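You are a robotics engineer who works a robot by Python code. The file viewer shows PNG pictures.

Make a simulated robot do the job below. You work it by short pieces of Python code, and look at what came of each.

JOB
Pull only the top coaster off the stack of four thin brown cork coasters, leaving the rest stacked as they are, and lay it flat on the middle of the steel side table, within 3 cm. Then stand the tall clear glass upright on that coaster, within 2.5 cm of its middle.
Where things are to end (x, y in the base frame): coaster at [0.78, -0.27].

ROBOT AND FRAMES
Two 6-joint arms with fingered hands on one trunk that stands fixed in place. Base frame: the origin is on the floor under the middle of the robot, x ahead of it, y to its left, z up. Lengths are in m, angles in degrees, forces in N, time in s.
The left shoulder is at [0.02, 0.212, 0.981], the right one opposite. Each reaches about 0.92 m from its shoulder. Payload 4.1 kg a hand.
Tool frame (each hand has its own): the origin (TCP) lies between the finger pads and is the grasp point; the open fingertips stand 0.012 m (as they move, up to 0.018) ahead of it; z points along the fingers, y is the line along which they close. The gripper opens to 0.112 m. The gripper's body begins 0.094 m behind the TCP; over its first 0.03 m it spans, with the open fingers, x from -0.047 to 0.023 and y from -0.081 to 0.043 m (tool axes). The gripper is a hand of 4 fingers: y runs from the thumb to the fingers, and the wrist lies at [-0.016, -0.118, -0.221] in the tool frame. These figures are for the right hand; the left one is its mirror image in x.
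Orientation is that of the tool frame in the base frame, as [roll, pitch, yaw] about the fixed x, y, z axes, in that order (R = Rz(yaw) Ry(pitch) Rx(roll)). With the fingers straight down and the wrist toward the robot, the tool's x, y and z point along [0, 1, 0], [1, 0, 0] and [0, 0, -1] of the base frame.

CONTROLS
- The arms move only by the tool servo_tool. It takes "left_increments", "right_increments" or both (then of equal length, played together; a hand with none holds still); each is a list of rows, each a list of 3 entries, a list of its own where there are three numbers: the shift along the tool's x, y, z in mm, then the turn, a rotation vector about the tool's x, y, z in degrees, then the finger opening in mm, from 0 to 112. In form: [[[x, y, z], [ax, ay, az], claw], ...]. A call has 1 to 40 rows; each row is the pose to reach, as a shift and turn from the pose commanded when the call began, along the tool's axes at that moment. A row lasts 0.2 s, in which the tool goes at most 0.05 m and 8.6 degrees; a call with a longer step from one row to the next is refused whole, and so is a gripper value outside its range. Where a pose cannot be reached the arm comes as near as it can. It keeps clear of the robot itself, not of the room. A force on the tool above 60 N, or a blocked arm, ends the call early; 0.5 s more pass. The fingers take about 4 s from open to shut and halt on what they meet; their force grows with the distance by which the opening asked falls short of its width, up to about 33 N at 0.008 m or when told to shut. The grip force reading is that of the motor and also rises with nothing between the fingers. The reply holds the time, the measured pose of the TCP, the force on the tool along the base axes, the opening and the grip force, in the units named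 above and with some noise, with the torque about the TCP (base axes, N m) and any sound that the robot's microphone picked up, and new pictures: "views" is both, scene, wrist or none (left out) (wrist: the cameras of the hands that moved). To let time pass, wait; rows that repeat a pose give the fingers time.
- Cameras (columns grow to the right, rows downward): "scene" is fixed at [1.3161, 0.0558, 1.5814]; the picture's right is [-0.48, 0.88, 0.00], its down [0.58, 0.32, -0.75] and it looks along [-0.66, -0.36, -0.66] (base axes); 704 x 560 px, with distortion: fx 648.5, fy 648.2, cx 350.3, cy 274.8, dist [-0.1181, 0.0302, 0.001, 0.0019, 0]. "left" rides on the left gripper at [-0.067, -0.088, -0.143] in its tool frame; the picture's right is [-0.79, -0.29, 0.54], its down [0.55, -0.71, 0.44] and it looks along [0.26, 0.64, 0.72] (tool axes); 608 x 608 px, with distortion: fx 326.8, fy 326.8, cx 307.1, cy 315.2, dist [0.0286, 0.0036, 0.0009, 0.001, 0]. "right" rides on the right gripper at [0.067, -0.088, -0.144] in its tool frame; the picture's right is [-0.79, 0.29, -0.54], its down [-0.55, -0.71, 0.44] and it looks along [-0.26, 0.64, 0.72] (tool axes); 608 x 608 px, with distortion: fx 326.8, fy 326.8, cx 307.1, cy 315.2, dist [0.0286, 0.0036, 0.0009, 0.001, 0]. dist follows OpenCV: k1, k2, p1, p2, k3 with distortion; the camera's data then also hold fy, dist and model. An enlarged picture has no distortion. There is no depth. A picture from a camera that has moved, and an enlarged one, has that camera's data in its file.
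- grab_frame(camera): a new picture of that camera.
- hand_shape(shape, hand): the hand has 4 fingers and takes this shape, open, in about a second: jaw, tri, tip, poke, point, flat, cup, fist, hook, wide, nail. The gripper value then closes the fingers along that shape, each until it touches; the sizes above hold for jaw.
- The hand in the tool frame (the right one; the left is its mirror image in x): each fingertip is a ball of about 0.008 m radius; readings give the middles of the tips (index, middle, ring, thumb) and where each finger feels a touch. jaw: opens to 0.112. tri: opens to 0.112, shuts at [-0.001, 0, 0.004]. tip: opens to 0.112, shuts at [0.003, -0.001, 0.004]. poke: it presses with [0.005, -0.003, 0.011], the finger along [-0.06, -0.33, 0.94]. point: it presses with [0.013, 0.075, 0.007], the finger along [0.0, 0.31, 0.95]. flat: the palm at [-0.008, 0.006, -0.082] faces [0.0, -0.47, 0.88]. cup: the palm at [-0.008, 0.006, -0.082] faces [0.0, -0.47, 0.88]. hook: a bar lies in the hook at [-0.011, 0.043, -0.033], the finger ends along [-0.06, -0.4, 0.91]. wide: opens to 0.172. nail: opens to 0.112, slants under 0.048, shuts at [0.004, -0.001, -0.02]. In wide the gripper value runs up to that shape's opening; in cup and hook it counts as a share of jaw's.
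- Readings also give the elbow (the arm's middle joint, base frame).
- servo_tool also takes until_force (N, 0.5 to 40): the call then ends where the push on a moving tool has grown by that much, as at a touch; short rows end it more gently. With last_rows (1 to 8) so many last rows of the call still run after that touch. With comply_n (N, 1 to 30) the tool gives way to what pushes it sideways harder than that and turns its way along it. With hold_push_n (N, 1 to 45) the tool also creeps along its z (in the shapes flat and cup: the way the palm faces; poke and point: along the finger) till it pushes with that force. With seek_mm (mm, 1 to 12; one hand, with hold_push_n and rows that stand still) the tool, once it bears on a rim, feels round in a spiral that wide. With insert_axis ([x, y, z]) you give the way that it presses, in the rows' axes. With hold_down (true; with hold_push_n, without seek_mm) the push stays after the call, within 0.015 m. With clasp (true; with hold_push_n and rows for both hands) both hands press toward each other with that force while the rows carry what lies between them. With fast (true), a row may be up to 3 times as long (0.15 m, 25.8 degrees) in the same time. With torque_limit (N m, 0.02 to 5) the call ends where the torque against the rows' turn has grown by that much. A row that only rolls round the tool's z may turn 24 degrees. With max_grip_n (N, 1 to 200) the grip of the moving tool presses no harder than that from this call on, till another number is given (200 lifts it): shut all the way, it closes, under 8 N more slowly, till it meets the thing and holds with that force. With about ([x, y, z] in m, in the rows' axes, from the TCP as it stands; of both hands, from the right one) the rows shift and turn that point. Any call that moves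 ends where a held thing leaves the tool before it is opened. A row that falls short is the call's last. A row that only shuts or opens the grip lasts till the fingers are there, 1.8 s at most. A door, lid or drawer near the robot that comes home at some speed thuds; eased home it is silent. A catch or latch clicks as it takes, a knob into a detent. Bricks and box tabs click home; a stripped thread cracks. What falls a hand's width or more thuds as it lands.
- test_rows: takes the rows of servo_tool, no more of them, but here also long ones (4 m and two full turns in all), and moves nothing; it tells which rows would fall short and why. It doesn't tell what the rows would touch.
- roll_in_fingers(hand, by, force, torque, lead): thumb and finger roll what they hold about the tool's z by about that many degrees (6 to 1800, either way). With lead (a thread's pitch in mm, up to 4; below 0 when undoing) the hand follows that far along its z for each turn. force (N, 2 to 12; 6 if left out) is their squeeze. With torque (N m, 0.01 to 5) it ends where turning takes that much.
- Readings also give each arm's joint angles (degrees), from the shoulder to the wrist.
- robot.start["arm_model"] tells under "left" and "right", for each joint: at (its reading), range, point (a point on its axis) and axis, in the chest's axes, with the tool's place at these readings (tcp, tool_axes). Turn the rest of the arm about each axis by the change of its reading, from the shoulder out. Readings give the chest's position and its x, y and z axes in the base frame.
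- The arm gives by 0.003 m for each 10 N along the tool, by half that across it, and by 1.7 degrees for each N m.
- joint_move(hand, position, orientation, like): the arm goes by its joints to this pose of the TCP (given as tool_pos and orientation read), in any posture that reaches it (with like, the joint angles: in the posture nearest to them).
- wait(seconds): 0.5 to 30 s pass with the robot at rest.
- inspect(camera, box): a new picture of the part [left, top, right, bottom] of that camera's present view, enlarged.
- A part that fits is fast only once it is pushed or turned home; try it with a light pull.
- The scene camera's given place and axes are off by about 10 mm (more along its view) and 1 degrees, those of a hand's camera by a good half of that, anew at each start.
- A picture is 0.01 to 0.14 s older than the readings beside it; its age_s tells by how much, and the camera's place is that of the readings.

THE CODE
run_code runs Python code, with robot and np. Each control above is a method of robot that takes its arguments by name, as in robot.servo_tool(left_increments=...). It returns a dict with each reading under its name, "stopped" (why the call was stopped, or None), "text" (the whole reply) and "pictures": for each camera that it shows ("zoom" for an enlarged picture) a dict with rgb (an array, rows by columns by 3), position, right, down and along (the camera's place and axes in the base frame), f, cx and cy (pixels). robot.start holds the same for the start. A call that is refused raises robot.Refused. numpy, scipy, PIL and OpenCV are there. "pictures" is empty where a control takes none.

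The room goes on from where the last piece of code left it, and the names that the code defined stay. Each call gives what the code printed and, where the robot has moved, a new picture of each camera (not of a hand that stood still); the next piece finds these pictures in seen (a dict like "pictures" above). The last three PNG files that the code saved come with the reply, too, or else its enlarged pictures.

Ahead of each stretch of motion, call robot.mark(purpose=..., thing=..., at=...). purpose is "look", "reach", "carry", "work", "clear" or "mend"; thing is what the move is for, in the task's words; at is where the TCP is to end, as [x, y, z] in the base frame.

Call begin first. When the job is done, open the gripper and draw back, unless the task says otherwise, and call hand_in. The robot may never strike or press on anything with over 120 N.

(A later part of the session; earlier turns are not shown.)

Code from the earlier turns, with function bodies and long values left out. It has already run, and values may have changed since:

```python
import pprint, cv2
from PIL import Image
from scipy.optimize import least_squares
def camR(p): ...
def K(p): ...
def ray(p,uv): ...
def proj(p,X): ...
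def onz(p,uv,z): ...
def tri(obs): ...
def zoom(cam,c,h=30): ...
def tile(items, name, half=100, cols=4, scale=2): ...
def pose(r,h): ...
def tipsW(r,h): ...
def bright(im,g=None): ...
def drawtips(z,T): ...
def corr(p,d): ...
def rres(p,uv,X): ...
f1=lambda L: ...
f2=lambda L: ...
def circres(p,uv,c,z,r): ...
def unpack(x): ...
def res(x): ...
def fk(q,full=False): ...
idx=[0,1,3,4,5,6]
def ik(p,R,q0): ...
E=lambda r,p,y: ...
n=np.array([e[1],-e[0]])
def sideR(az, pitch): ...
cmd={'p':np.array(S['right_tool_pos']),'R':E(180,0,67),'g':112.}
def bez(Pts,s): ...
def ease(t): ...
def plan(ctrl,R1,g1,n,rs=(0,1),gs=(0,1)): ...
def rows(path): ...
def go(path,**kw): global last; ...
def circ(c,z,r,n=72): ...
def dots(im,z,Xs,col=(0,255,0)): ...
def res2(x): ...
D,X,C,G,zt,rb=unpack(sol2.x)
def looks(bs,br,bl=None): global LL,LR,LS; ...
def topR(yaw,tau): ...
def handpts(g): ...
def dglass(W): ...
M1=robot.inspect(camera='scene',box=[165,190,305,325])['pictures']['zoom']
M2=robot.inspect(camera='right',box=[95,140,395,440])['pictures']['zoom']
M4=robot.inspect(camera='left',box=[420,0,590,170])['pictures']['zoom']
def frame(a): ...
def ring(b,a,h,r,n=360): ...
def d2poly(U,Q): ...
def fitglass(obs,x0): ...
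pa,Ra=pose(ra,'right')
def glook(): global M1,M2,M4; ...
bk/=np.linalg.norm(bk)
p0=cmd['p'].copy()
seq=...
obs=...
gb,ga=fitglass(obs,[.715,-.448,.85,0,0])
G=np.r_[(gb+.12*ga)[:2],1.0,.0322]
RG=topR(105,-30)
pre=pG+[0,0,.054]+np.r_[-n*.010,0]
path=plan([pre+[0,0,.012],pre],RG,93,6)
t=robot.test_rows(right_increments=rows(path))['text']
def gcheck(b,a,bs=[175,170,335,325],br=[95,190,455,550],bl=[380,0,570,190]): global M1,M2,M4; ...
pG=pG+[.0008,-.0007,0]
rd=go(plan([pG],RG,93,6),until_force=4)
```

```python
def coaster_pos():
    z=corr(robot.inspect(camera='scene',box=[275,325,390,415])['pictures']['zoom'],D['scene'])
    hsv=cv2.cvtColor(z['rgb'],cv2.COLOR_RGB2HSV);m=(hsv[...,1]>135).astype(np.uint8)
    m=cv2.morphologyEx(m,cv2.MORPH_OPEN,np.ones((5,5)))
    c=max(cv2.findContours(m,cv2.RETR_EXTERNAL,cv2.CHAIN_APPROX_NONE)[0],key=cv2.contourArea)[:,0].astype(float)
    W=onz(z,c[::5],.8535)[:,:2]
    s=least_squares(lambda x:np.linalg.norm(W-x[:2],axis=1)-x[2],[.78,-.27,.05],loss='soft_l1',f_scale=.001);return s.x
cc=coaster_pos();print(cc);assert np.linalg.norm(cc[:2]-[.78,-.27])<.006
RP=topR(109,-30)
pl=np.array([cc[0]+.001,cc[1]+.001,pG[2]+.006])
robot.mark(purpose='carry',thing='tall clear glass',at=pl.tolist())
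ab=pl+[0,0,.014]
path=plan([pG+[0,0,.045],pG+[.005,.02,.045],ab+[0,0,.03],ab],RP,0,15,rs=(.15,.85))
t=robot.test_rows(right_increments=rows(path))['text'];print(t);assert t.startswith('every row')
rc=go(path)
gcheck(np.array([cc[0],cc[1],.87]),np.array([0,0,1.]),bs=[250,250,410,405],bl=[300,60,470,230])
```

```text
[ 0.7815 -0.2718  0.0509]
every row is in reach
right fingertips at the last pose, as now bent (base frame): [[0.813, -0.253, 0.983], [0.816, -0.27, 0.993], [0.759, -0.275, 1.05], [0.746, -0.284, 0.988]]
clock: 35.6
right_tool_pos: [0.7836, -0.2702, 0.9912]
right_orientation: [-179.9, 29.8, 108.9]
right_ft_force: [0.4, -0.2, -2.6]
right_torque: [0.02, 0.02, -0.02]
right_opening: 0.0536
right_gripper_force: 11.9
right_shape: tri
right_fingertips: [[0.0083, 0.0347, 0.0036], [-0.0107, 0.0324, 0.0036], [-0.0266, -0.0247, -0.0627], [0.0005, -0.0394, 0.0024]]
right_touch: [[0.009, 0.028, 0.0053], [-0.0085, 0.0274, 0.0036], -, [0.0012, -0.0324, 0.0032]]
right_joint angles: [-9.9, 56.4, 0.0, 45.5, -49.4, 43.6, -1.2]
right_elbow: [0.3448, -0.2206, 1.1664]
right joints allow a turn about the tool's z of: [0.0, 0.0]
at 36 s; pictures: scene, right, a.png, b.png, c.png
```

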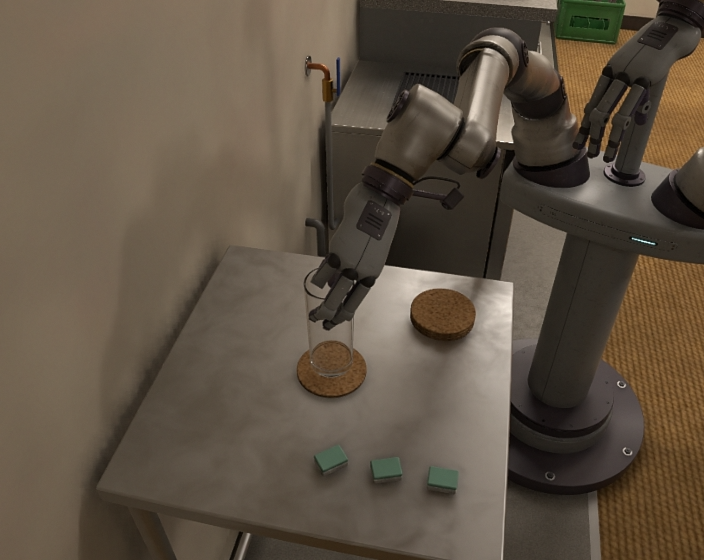

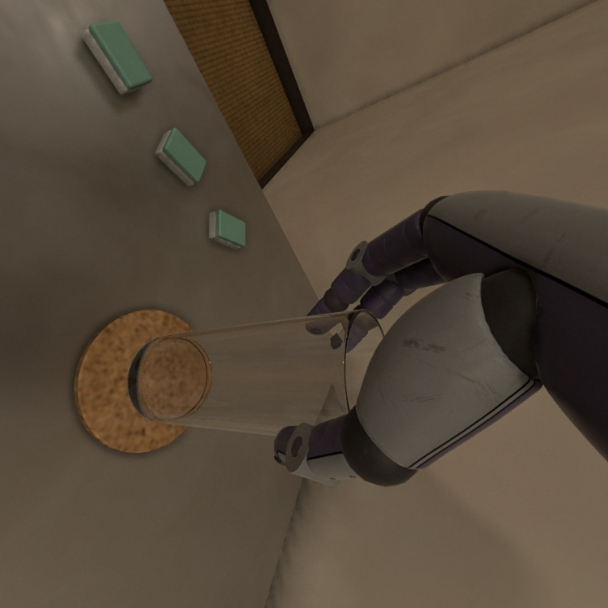

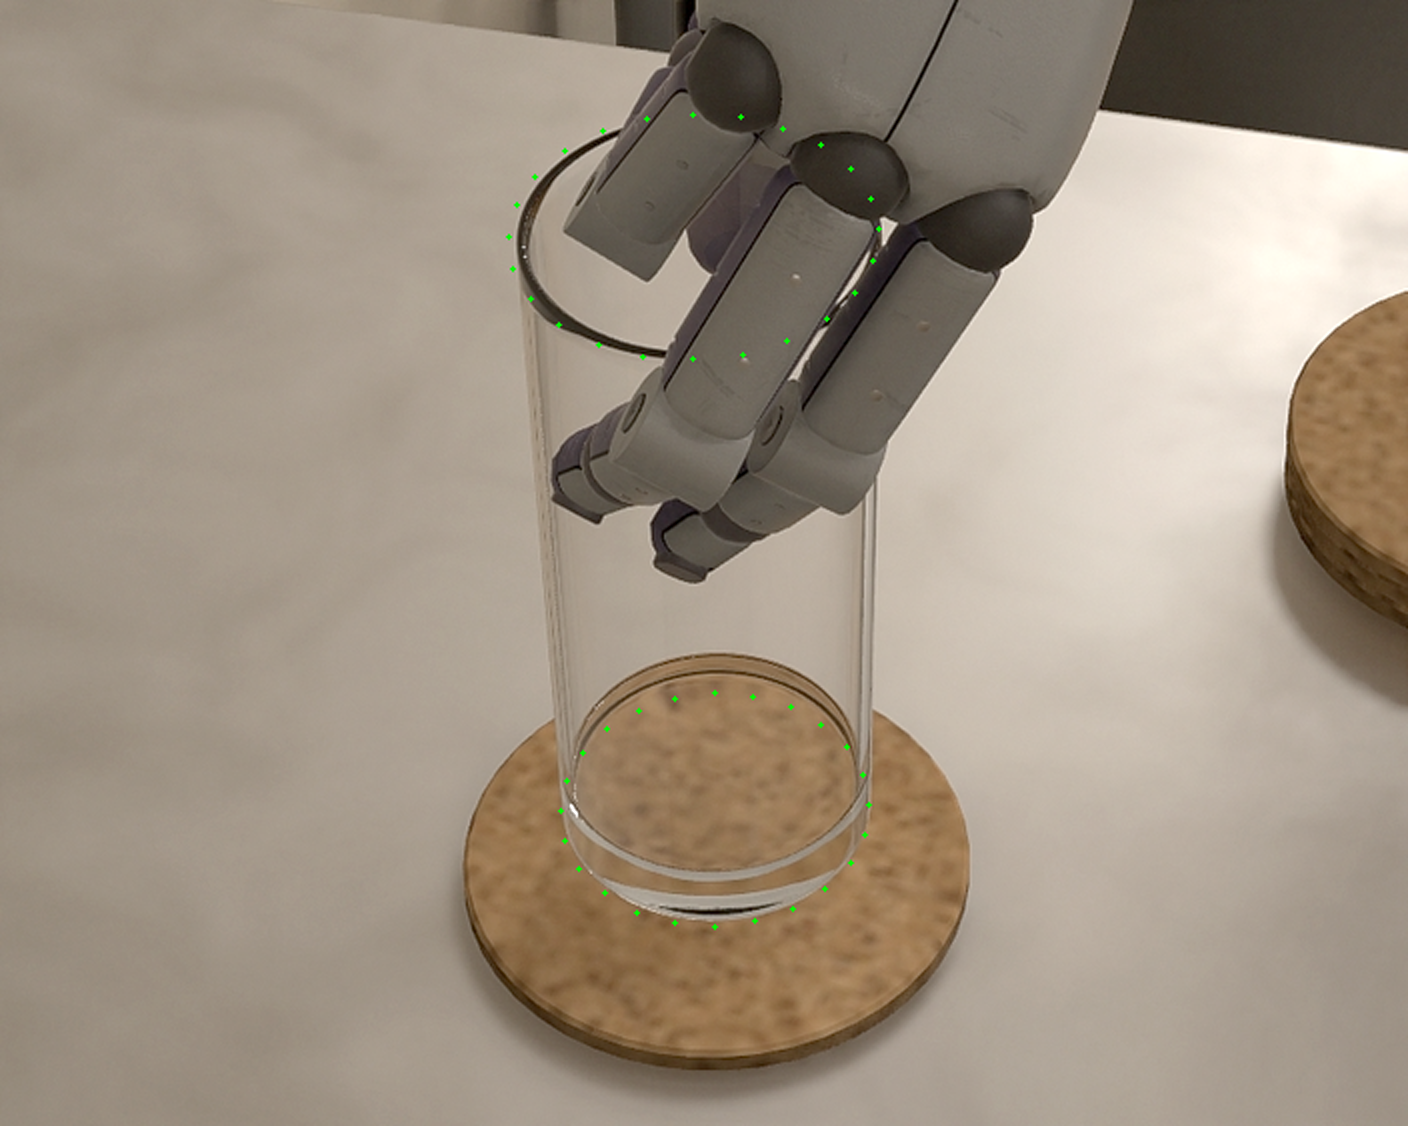

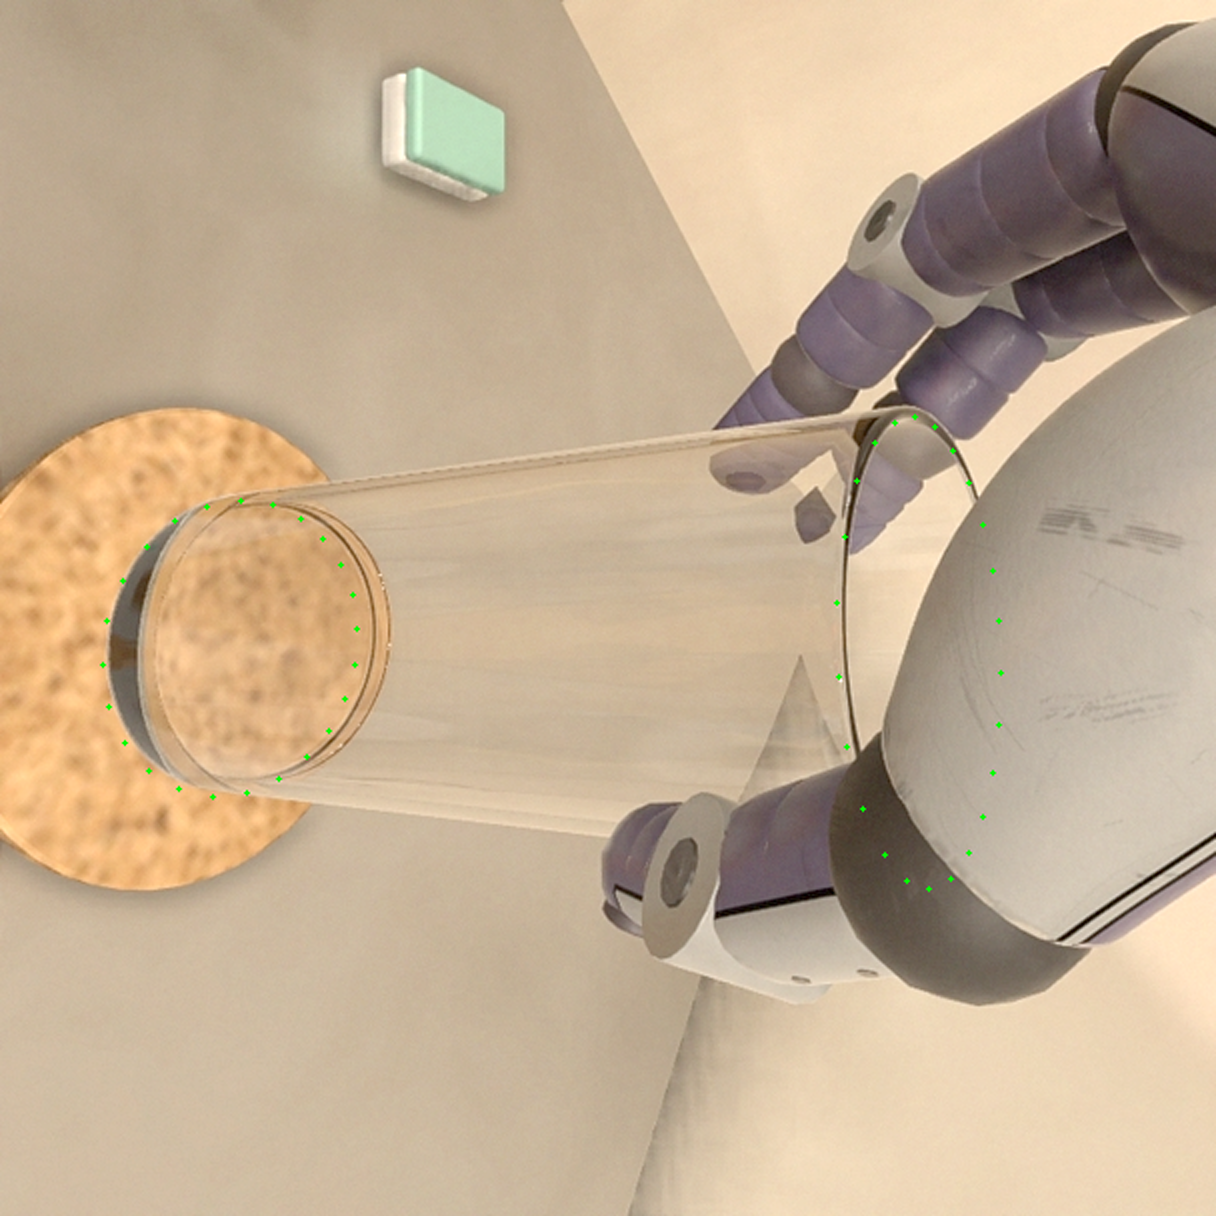

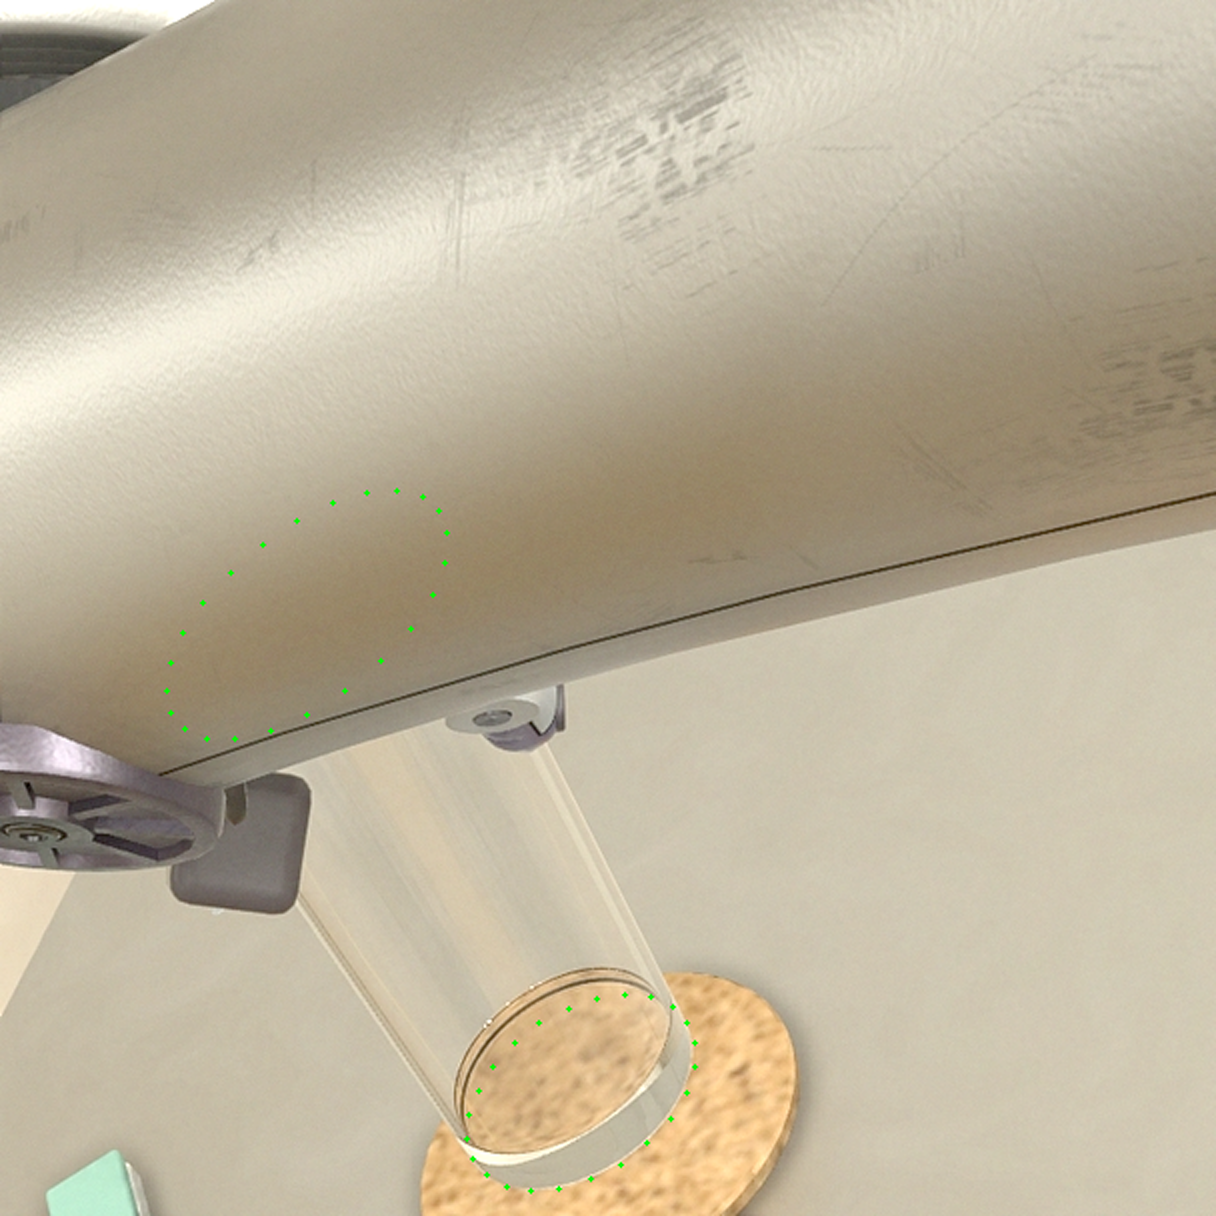

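```python
path=[(ab-[0,0,d/1000],RP,0.) for d in (3,7,10,12,13.2,14.2,15.2,16.2)]
rs=go(path,until_force=2.5)
gcheck(np.array([cc[0],cc[1],.856]),np.array([0,0,1.]),bs=[250,250,410,405],bl=[300,80,470,250])
```

```text
clock: 37.9
right_tool_pos: [0.7825, -0.2688, 0.9777]
right_orientation: [-180.0, 29.8, 108.8]
right_ft_force: [0.4, 0.0, -1.9]
right_torque: [0.02, -0.02, -0.04]
right_opening: 0.0535
right_gripper_force: 12.2
right_shape: tri
right_fingertips: [[0.0083, 0.0347, 0.0036], [-0.0107, 0.0324, 0.0036], [-0.0266, -0.0247, -0.0627], [0.0005, -0.0394, 0.0024]]
right_touch: [[0.0089, 0.0279, 0.0048], [-0.0092, 0.0269, 0.003], -, [-0.0002, -0.033, 0.003]]
right_joint angles: [-9.3, 55.9, 0.0, 49.6, -52.1, 40.8, 2.3]
right_elbow: [0.3448, -0.2248, 1.1648]
right joints allow a turn about the tool's z of: [0.0, 0.0]
stopped in row 8 (right hand): the force on the tool changed by as much as was asked; the commanded pose now lies on the row's line, as far along as the tool got
at 38 s; pictures: scene, right, a.png, b.png, c.png
```

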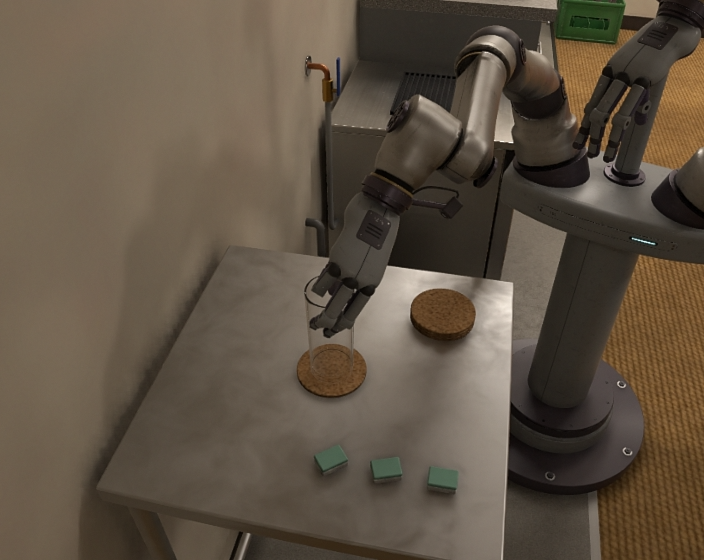

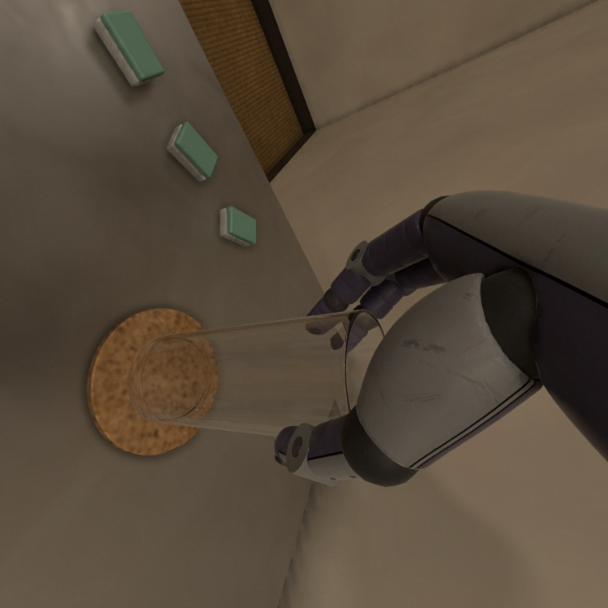

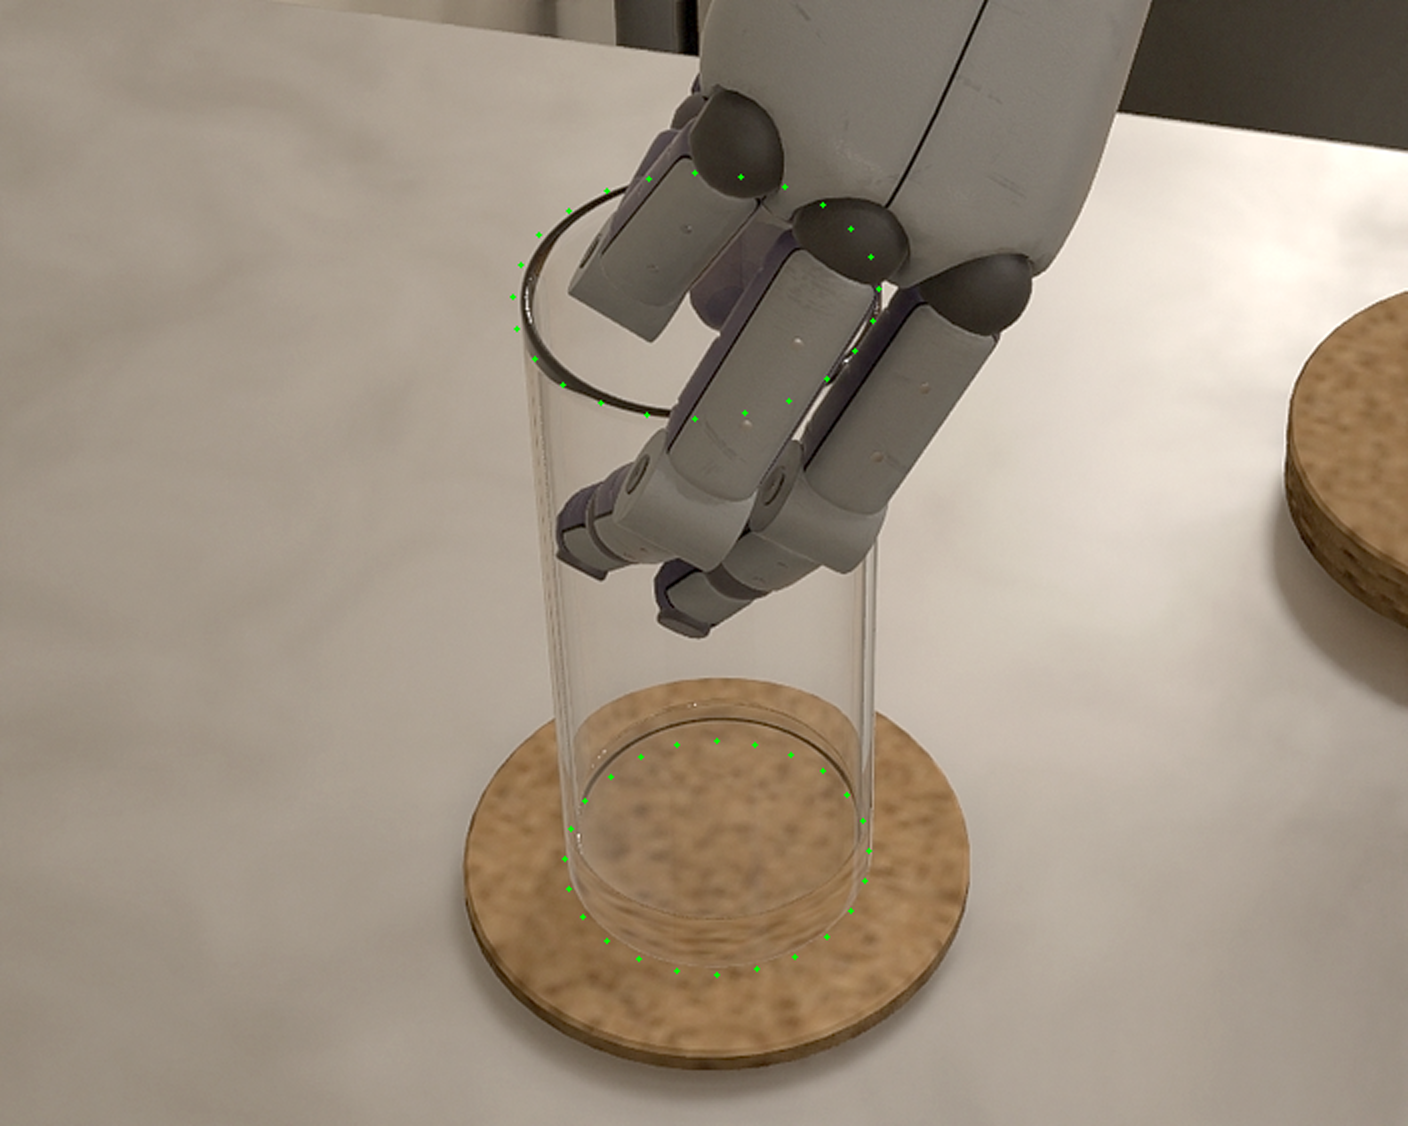

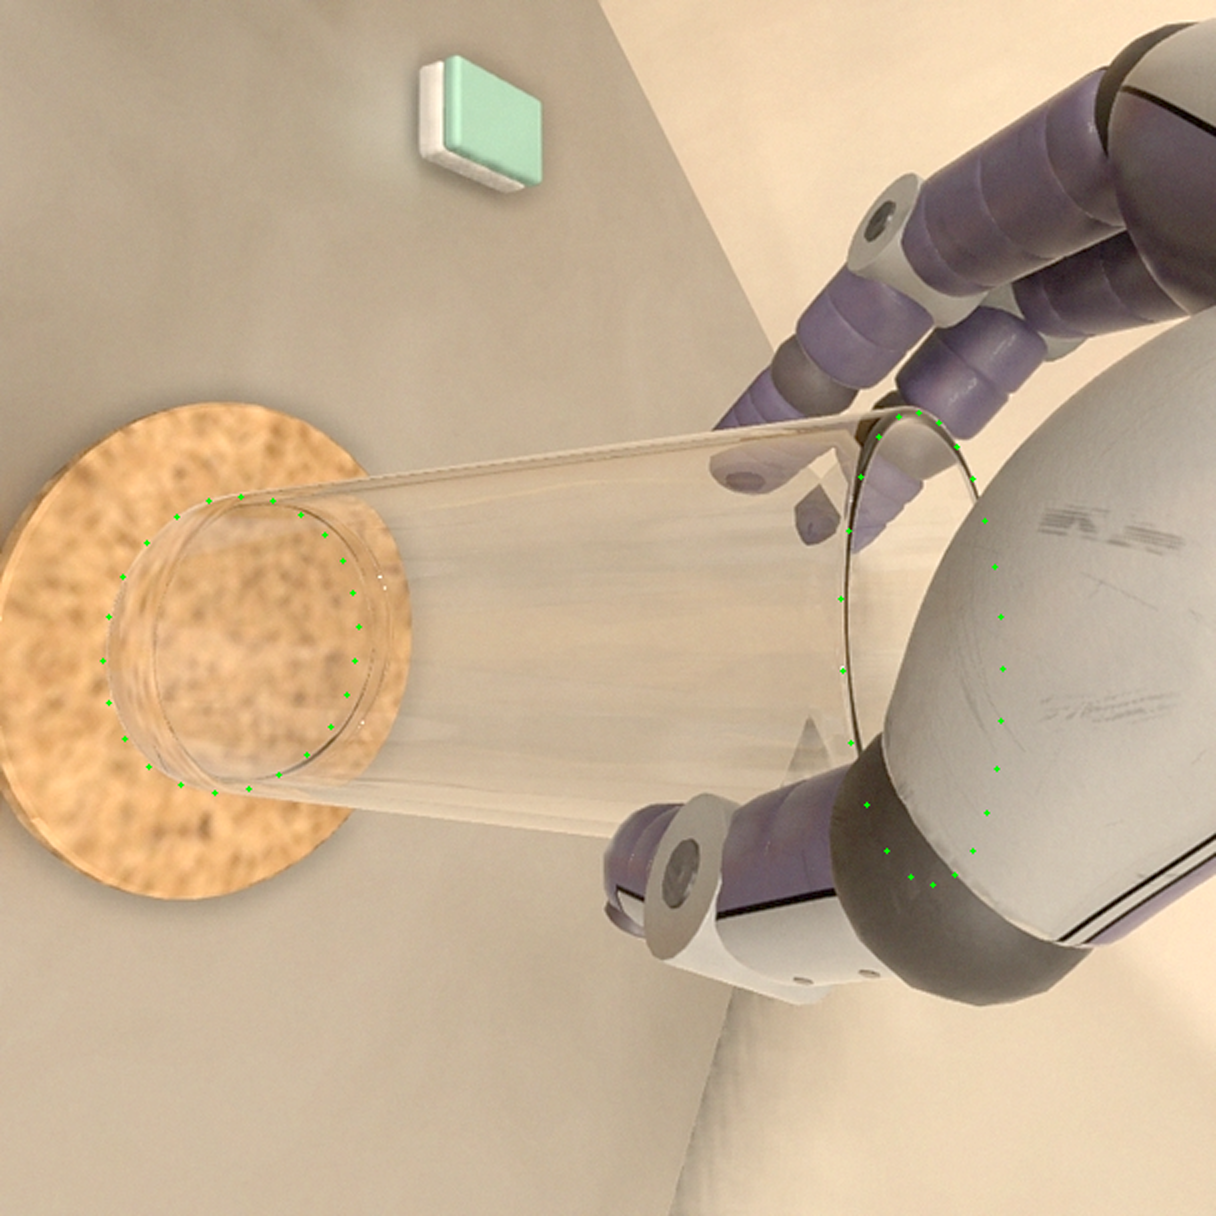

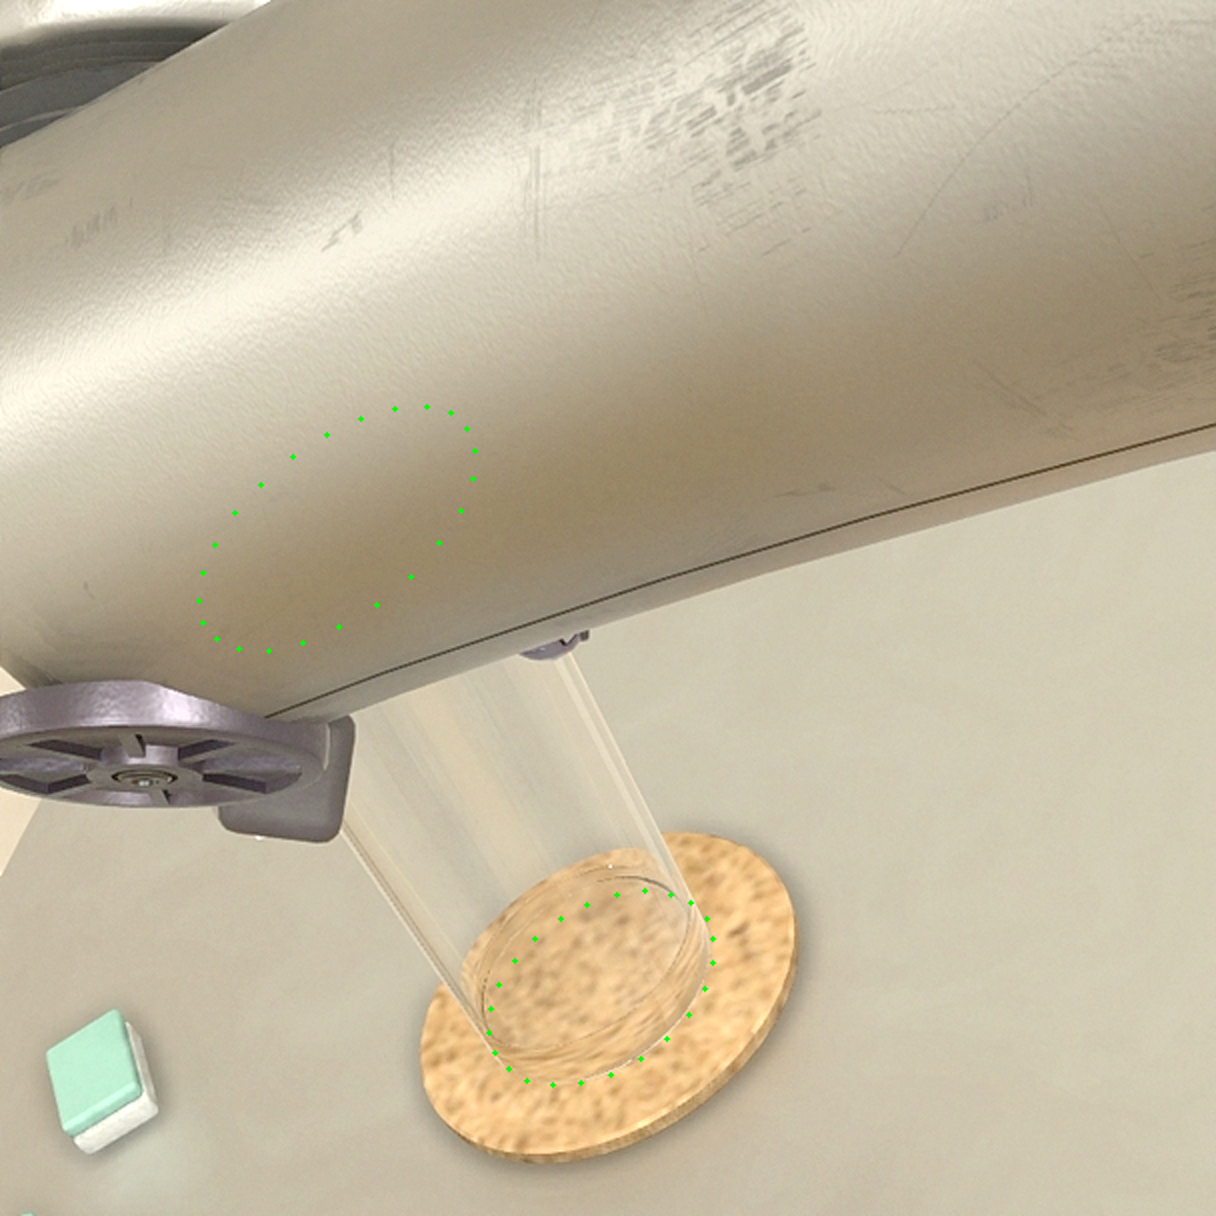

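```python
def dglass2(W):
    r=np.linalg.norm(W[:,:2]-cc[:2],axis=1)-.0322;return np.hypot(np.maximum(r,0),np.maximum(W[:,2]-1.006,0))-.008
ps=cmd['p'].copy();Rs=cmd['R'].copy()
g0=cmd['g'];cmd['g']=98.
endp=np.array([.63,-.29,1.07])
pathR=plan([ps+[-.012,.03,.055],ps+[-.02,.035,.085],np.array([.70,-.26,1.07]),endp],topR(109,-38),98,13,rs=(0,.5))
cmd['g']=g0
q=np.array(rs['right_joint angles'])
for p,R,g in pathR:
    q,er=ik(p,R,q);W=p+handpts(g)@R.T
    print(p,q[idx].round(0),round(er,1),'glass',dglass2(W).min().round(3),'wrist',fk(q,True)[2][5].round(3),'cam',W[-1].round(3))
print(robot.test_rows(right_increments=rows(pathR))['text'])
```

```text
[ 0.7818 -0.2671  0.9808] [-10.  55.  50. -53.  41.   3.] 0.0 glass 0.015 wrist [ 0.638 -0.213  1.18 ] cam [ 0.656 -0.172  1.071]
[ 0.7798 -0.2625  0.9896] [-10.  55.  52. -56.  41.   5.] 0.0 glass 0.016 wrist [ 0.635 -0.204  1.187] cam [ 0.654 -0.165  1.077]
[ 0.7764 -0.2561  1.0031] [-12.  54.  53. -59.  42.   7.] 0.0 glass 0.017 wrist [ 0.63  -0.192  1.197] cam [ 0.649 -0.157  1.086]
[ 0.7703 -0.2494  1.0203] [-13.  52.  56. -61.  43.   9.] 0.0 glass 0.021 wrist [ 0.621 -0.18   1.21 ] cam [ 0.642 -0.148  1.099]
[ 0.7586 -0.2456  1.0388] [-14.  49.  60. -65.  44.  12.] 0.0 glass 0.027 wrist [ 0.608 -0.171  1.226] cam [ 0.63  -0.142  1.114]
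[ 0.7397 -0.2478  1.0533] [-15.  44.  67. -68.  43.  16.] 0.0 glass 0.033 wrist [ 0.588 -0.17   1.238] cam [ 0.61  -0.143  1.126]
[ 0.7175 -0.2545  1.0618] [-15.  39.  75. -71.  42.  20.] 0.0 glass 0.039 wrist [ 0.566 -0.176  1.246] cam [ 0.588 -0.149  1.134]
[ 0.6953 -0.2628  1.0663] [-15.  35.  82. -74.  41.  24.] 0.0 glass 0.045 wrist [ 0.543 -0.185  1.251] cam [ 0.566 -0.158  1.138]
[ 0.6746 -0.2711  1.0685] [-14.  31.  88. -77.  40.  27.] 0.0 glass 0.052 wrist [ 0.523 -0.193  1.253] cam [ 0.545 -0.166  1.141]
[ 0.6567 -0.2786  1.0695] [-14.  28.  93. -79.  40.  29.] 0.0 glass 0.061 wrist [ 0.505 -0.201  1.254] cam [ 0.527 -0.174  1.142]
[ 0.6426 -0.2846  1.0699] [-13.  25.  97. -81.  39.  31.] 0.0 glass 0.07 wrist [ 0.491 -0.207  1.255] cam [ 0.513 -0.18   1.142]
[ 0.6333 -0.2886  1.07  ] [-13.  24.  99. -82.  39.  32.] 0.0 glass 0.076 wrist [ 0.481 -0.211  1.255] cam [ 0.504 -0.183  1.142]
[ 0.63 -0.29  1.07] [-13.  23. 100. -82.  38.  33.] 0.0 glass 0.079 wrist [ 0.478 -0.212  1.255] cam [ 0.501 -0.185  1.142]
every row is in reach
right fingertips at the last pose, as now bent (base frame): [[0.66, -0.276, 1.06], [0.664, -0.291, 1.073], [0.6, -0.283, 1.135], [0.594, -0.306, 1.067]]
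at 38 s; pictures: scene
```

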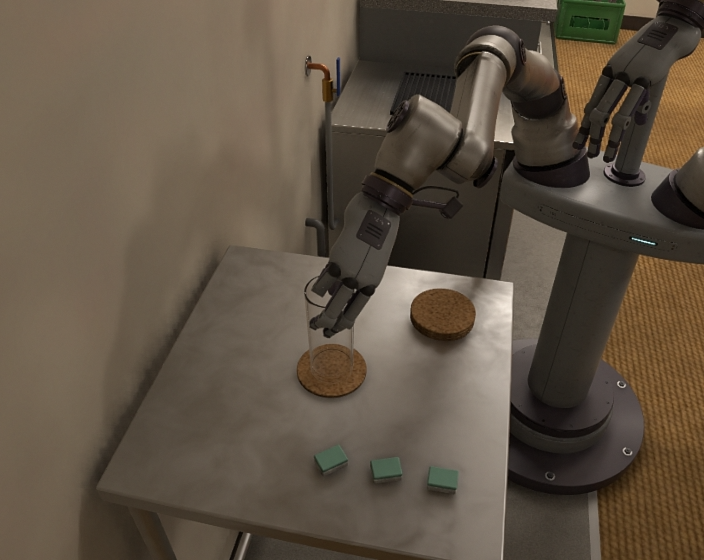

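```python
g0=cmd['g'];cmd['g']=100.
endp=np.array([.61,-.36,1.08])
pathR=plan([ps+[-.010,.02,.055],ps+[-.02,.02,.085],np.array([.70,-.30,1.075]),endp],topR(109,-35),100,14,rs=(0,.45))
cmd['g']=g0
q=np.array(rs['right_joint angles']);ers=[];cl=[];el=[]
for p,R,g in pathR:
    q,er=ik(p,R,q);ers.append(er);el.append(q[3]);cl.append(dglass2(p+handpts(g)@R.T).min())
print(max(ers),min(el),np.round(cl,3));assert max(ers)<.1 and min(cl)>.013
t=robot.test_rows(right_increments=rows(pathR))['text'];assert t.startswith('every row')
robot.mark(purpose='clear',thing='tall clear glass',at=endp.tolist())
ro2=go([(ps,Rs,100.)])
assert ro2['right_opening']>.088 and not ro2.get('right_touch')
rf=go(pathR)
F1=robot.inspect(camera='scene',box=[255,260,410,405])['pictures']['zoom']
F2=robot.inspect(camera='scene',box=[395,265,495,355])['pictures']['zoom']
u=proj(corr(robot.grab_frame(camera='right')['pictures']['right'],D['right']),[cc[0],cc[1],.93]);print(u)
F3=robot.inspect(camera='right',box=[int(max(0,u[0]-130)),int(max(0,u[1]-130)),int(u[0]+130),int(u[1]+130)])['pictures']['zoom']
b=np.array([cc[0],cc[1],.856]);a=np.array([0,0,1.])
Xs=np.r_[ring(b,a,.15,.0322,24),ring(b,a,0,.0301,24),circ([.78,-.27],.8553,.0498,36)]
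for z,c,nm,XX in ((F1,'scene','a',Xs),(F2,'scene','b',circ(C,.8674,.0498,36)),(F3,'right','c',Xs)):
    Image.fromarray(cv2.resize(dots(bright(z['rgb']),corr(z,D[c]),XX),None,fx=1.5,fy=1.5,interpolation=cv2.INTER_CUBIC)).save(nm+'.png')
```

```text
3.456897665710972e-12 49.898081185480116 [0.015 0.017 0.017 0.018 0.022 0.033 0.042 0.047 0.058 0.072 0.088 0.101 0.11  0.113]
clock: 39.2
right_tool_pos: [0.7826, -0.2688, 0.9778]
right_orientation: [-179.9, 29.8, 108.9]
right_ft_force: [0.1, 0.1, 0.5]
right_mean force: [0.15, 0.09, -0.29]
right_torque: [0.0, -0.01, 0.0]
right_opening: 0.1013
right_gripper_force: 0.0
right_shape: tri
right_fingertips: [[0.0108, 0.0569, 0.005], [-0.011, 0.0573, 0.005], [-0.0274, -0.0218, -0.0487], [-0.0006, -0.0587, 0.0041]]
right_joint angles: [-9.3, 55.9, 0.0, 49.5, -52.1, 40.9, 2.3]
right_elbow: [0.3448, -0.2248, 1.1648]
right joints allow a turn about the tool's z of: [0.0, 0.0]
clock: 42.3
right_tool_pos: [0.6102, -0.3603, 1.0797]
right_orientation: [179.8, 35.1, 109.1]
right_ft_force: [-0.1, -0.8, 0.7]
right_torque: [0.0, 0.02, -0.01]
right_opening: 0.1013
right_gripper_force: 0.0
right_shape: tri
right_fingertips: [[0.0108, 0.0569, 0.005], [-0.011, 0.0573, 0.005], [-0.0274, -0.022, -0.0456], [-0.0006, -0.0587, 0.0041]]
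right_joint angles: [-5.4, 17.6, 0.0, 99.9, -72.5, 32.3, 19.5]
right_elbow: [0.1649, -0.3177, 1.3071]
right joints allow a turn about the tool's z of: [140.0, 0.0]
[229.1124 199.0553]
at 42 s; pictures: scene, right, a.png, b.png, c.png
```

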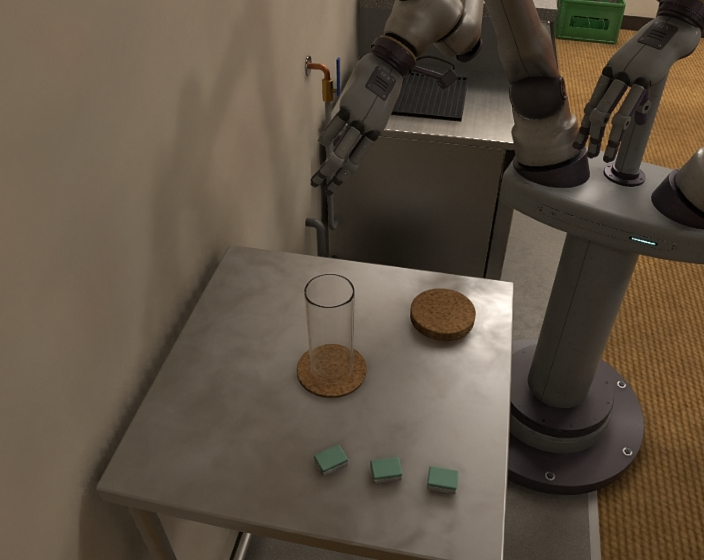

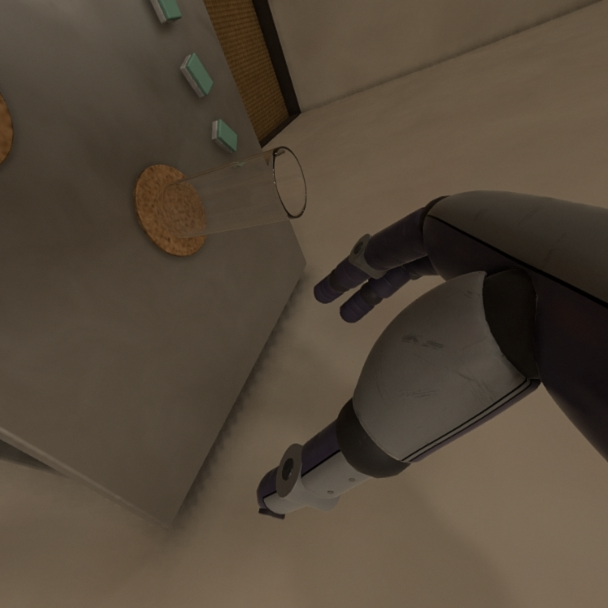

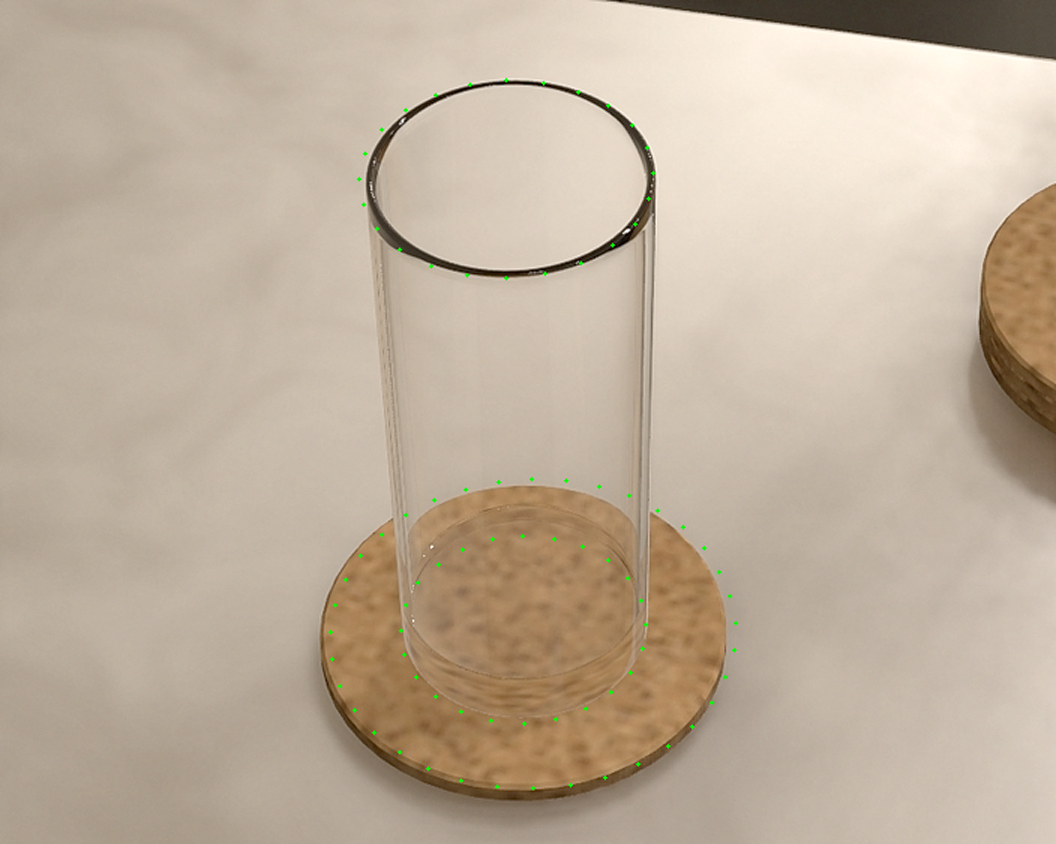

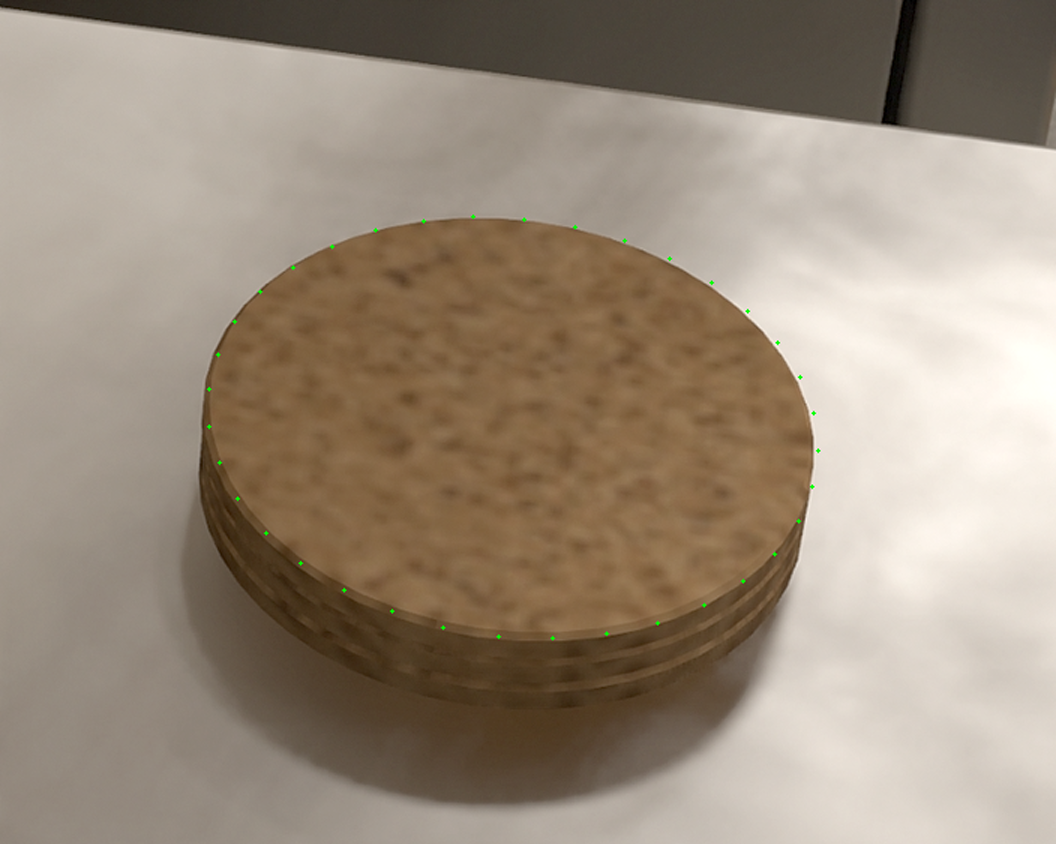

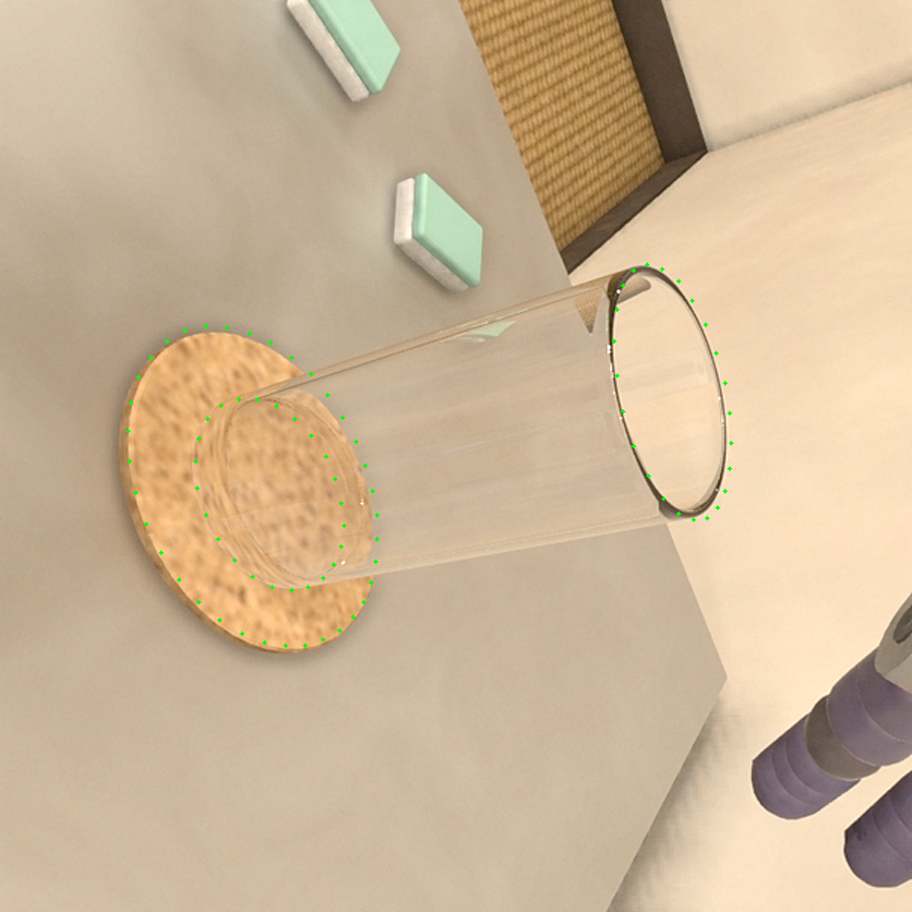

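Request:
hand_in()

```text
Handed in.
```

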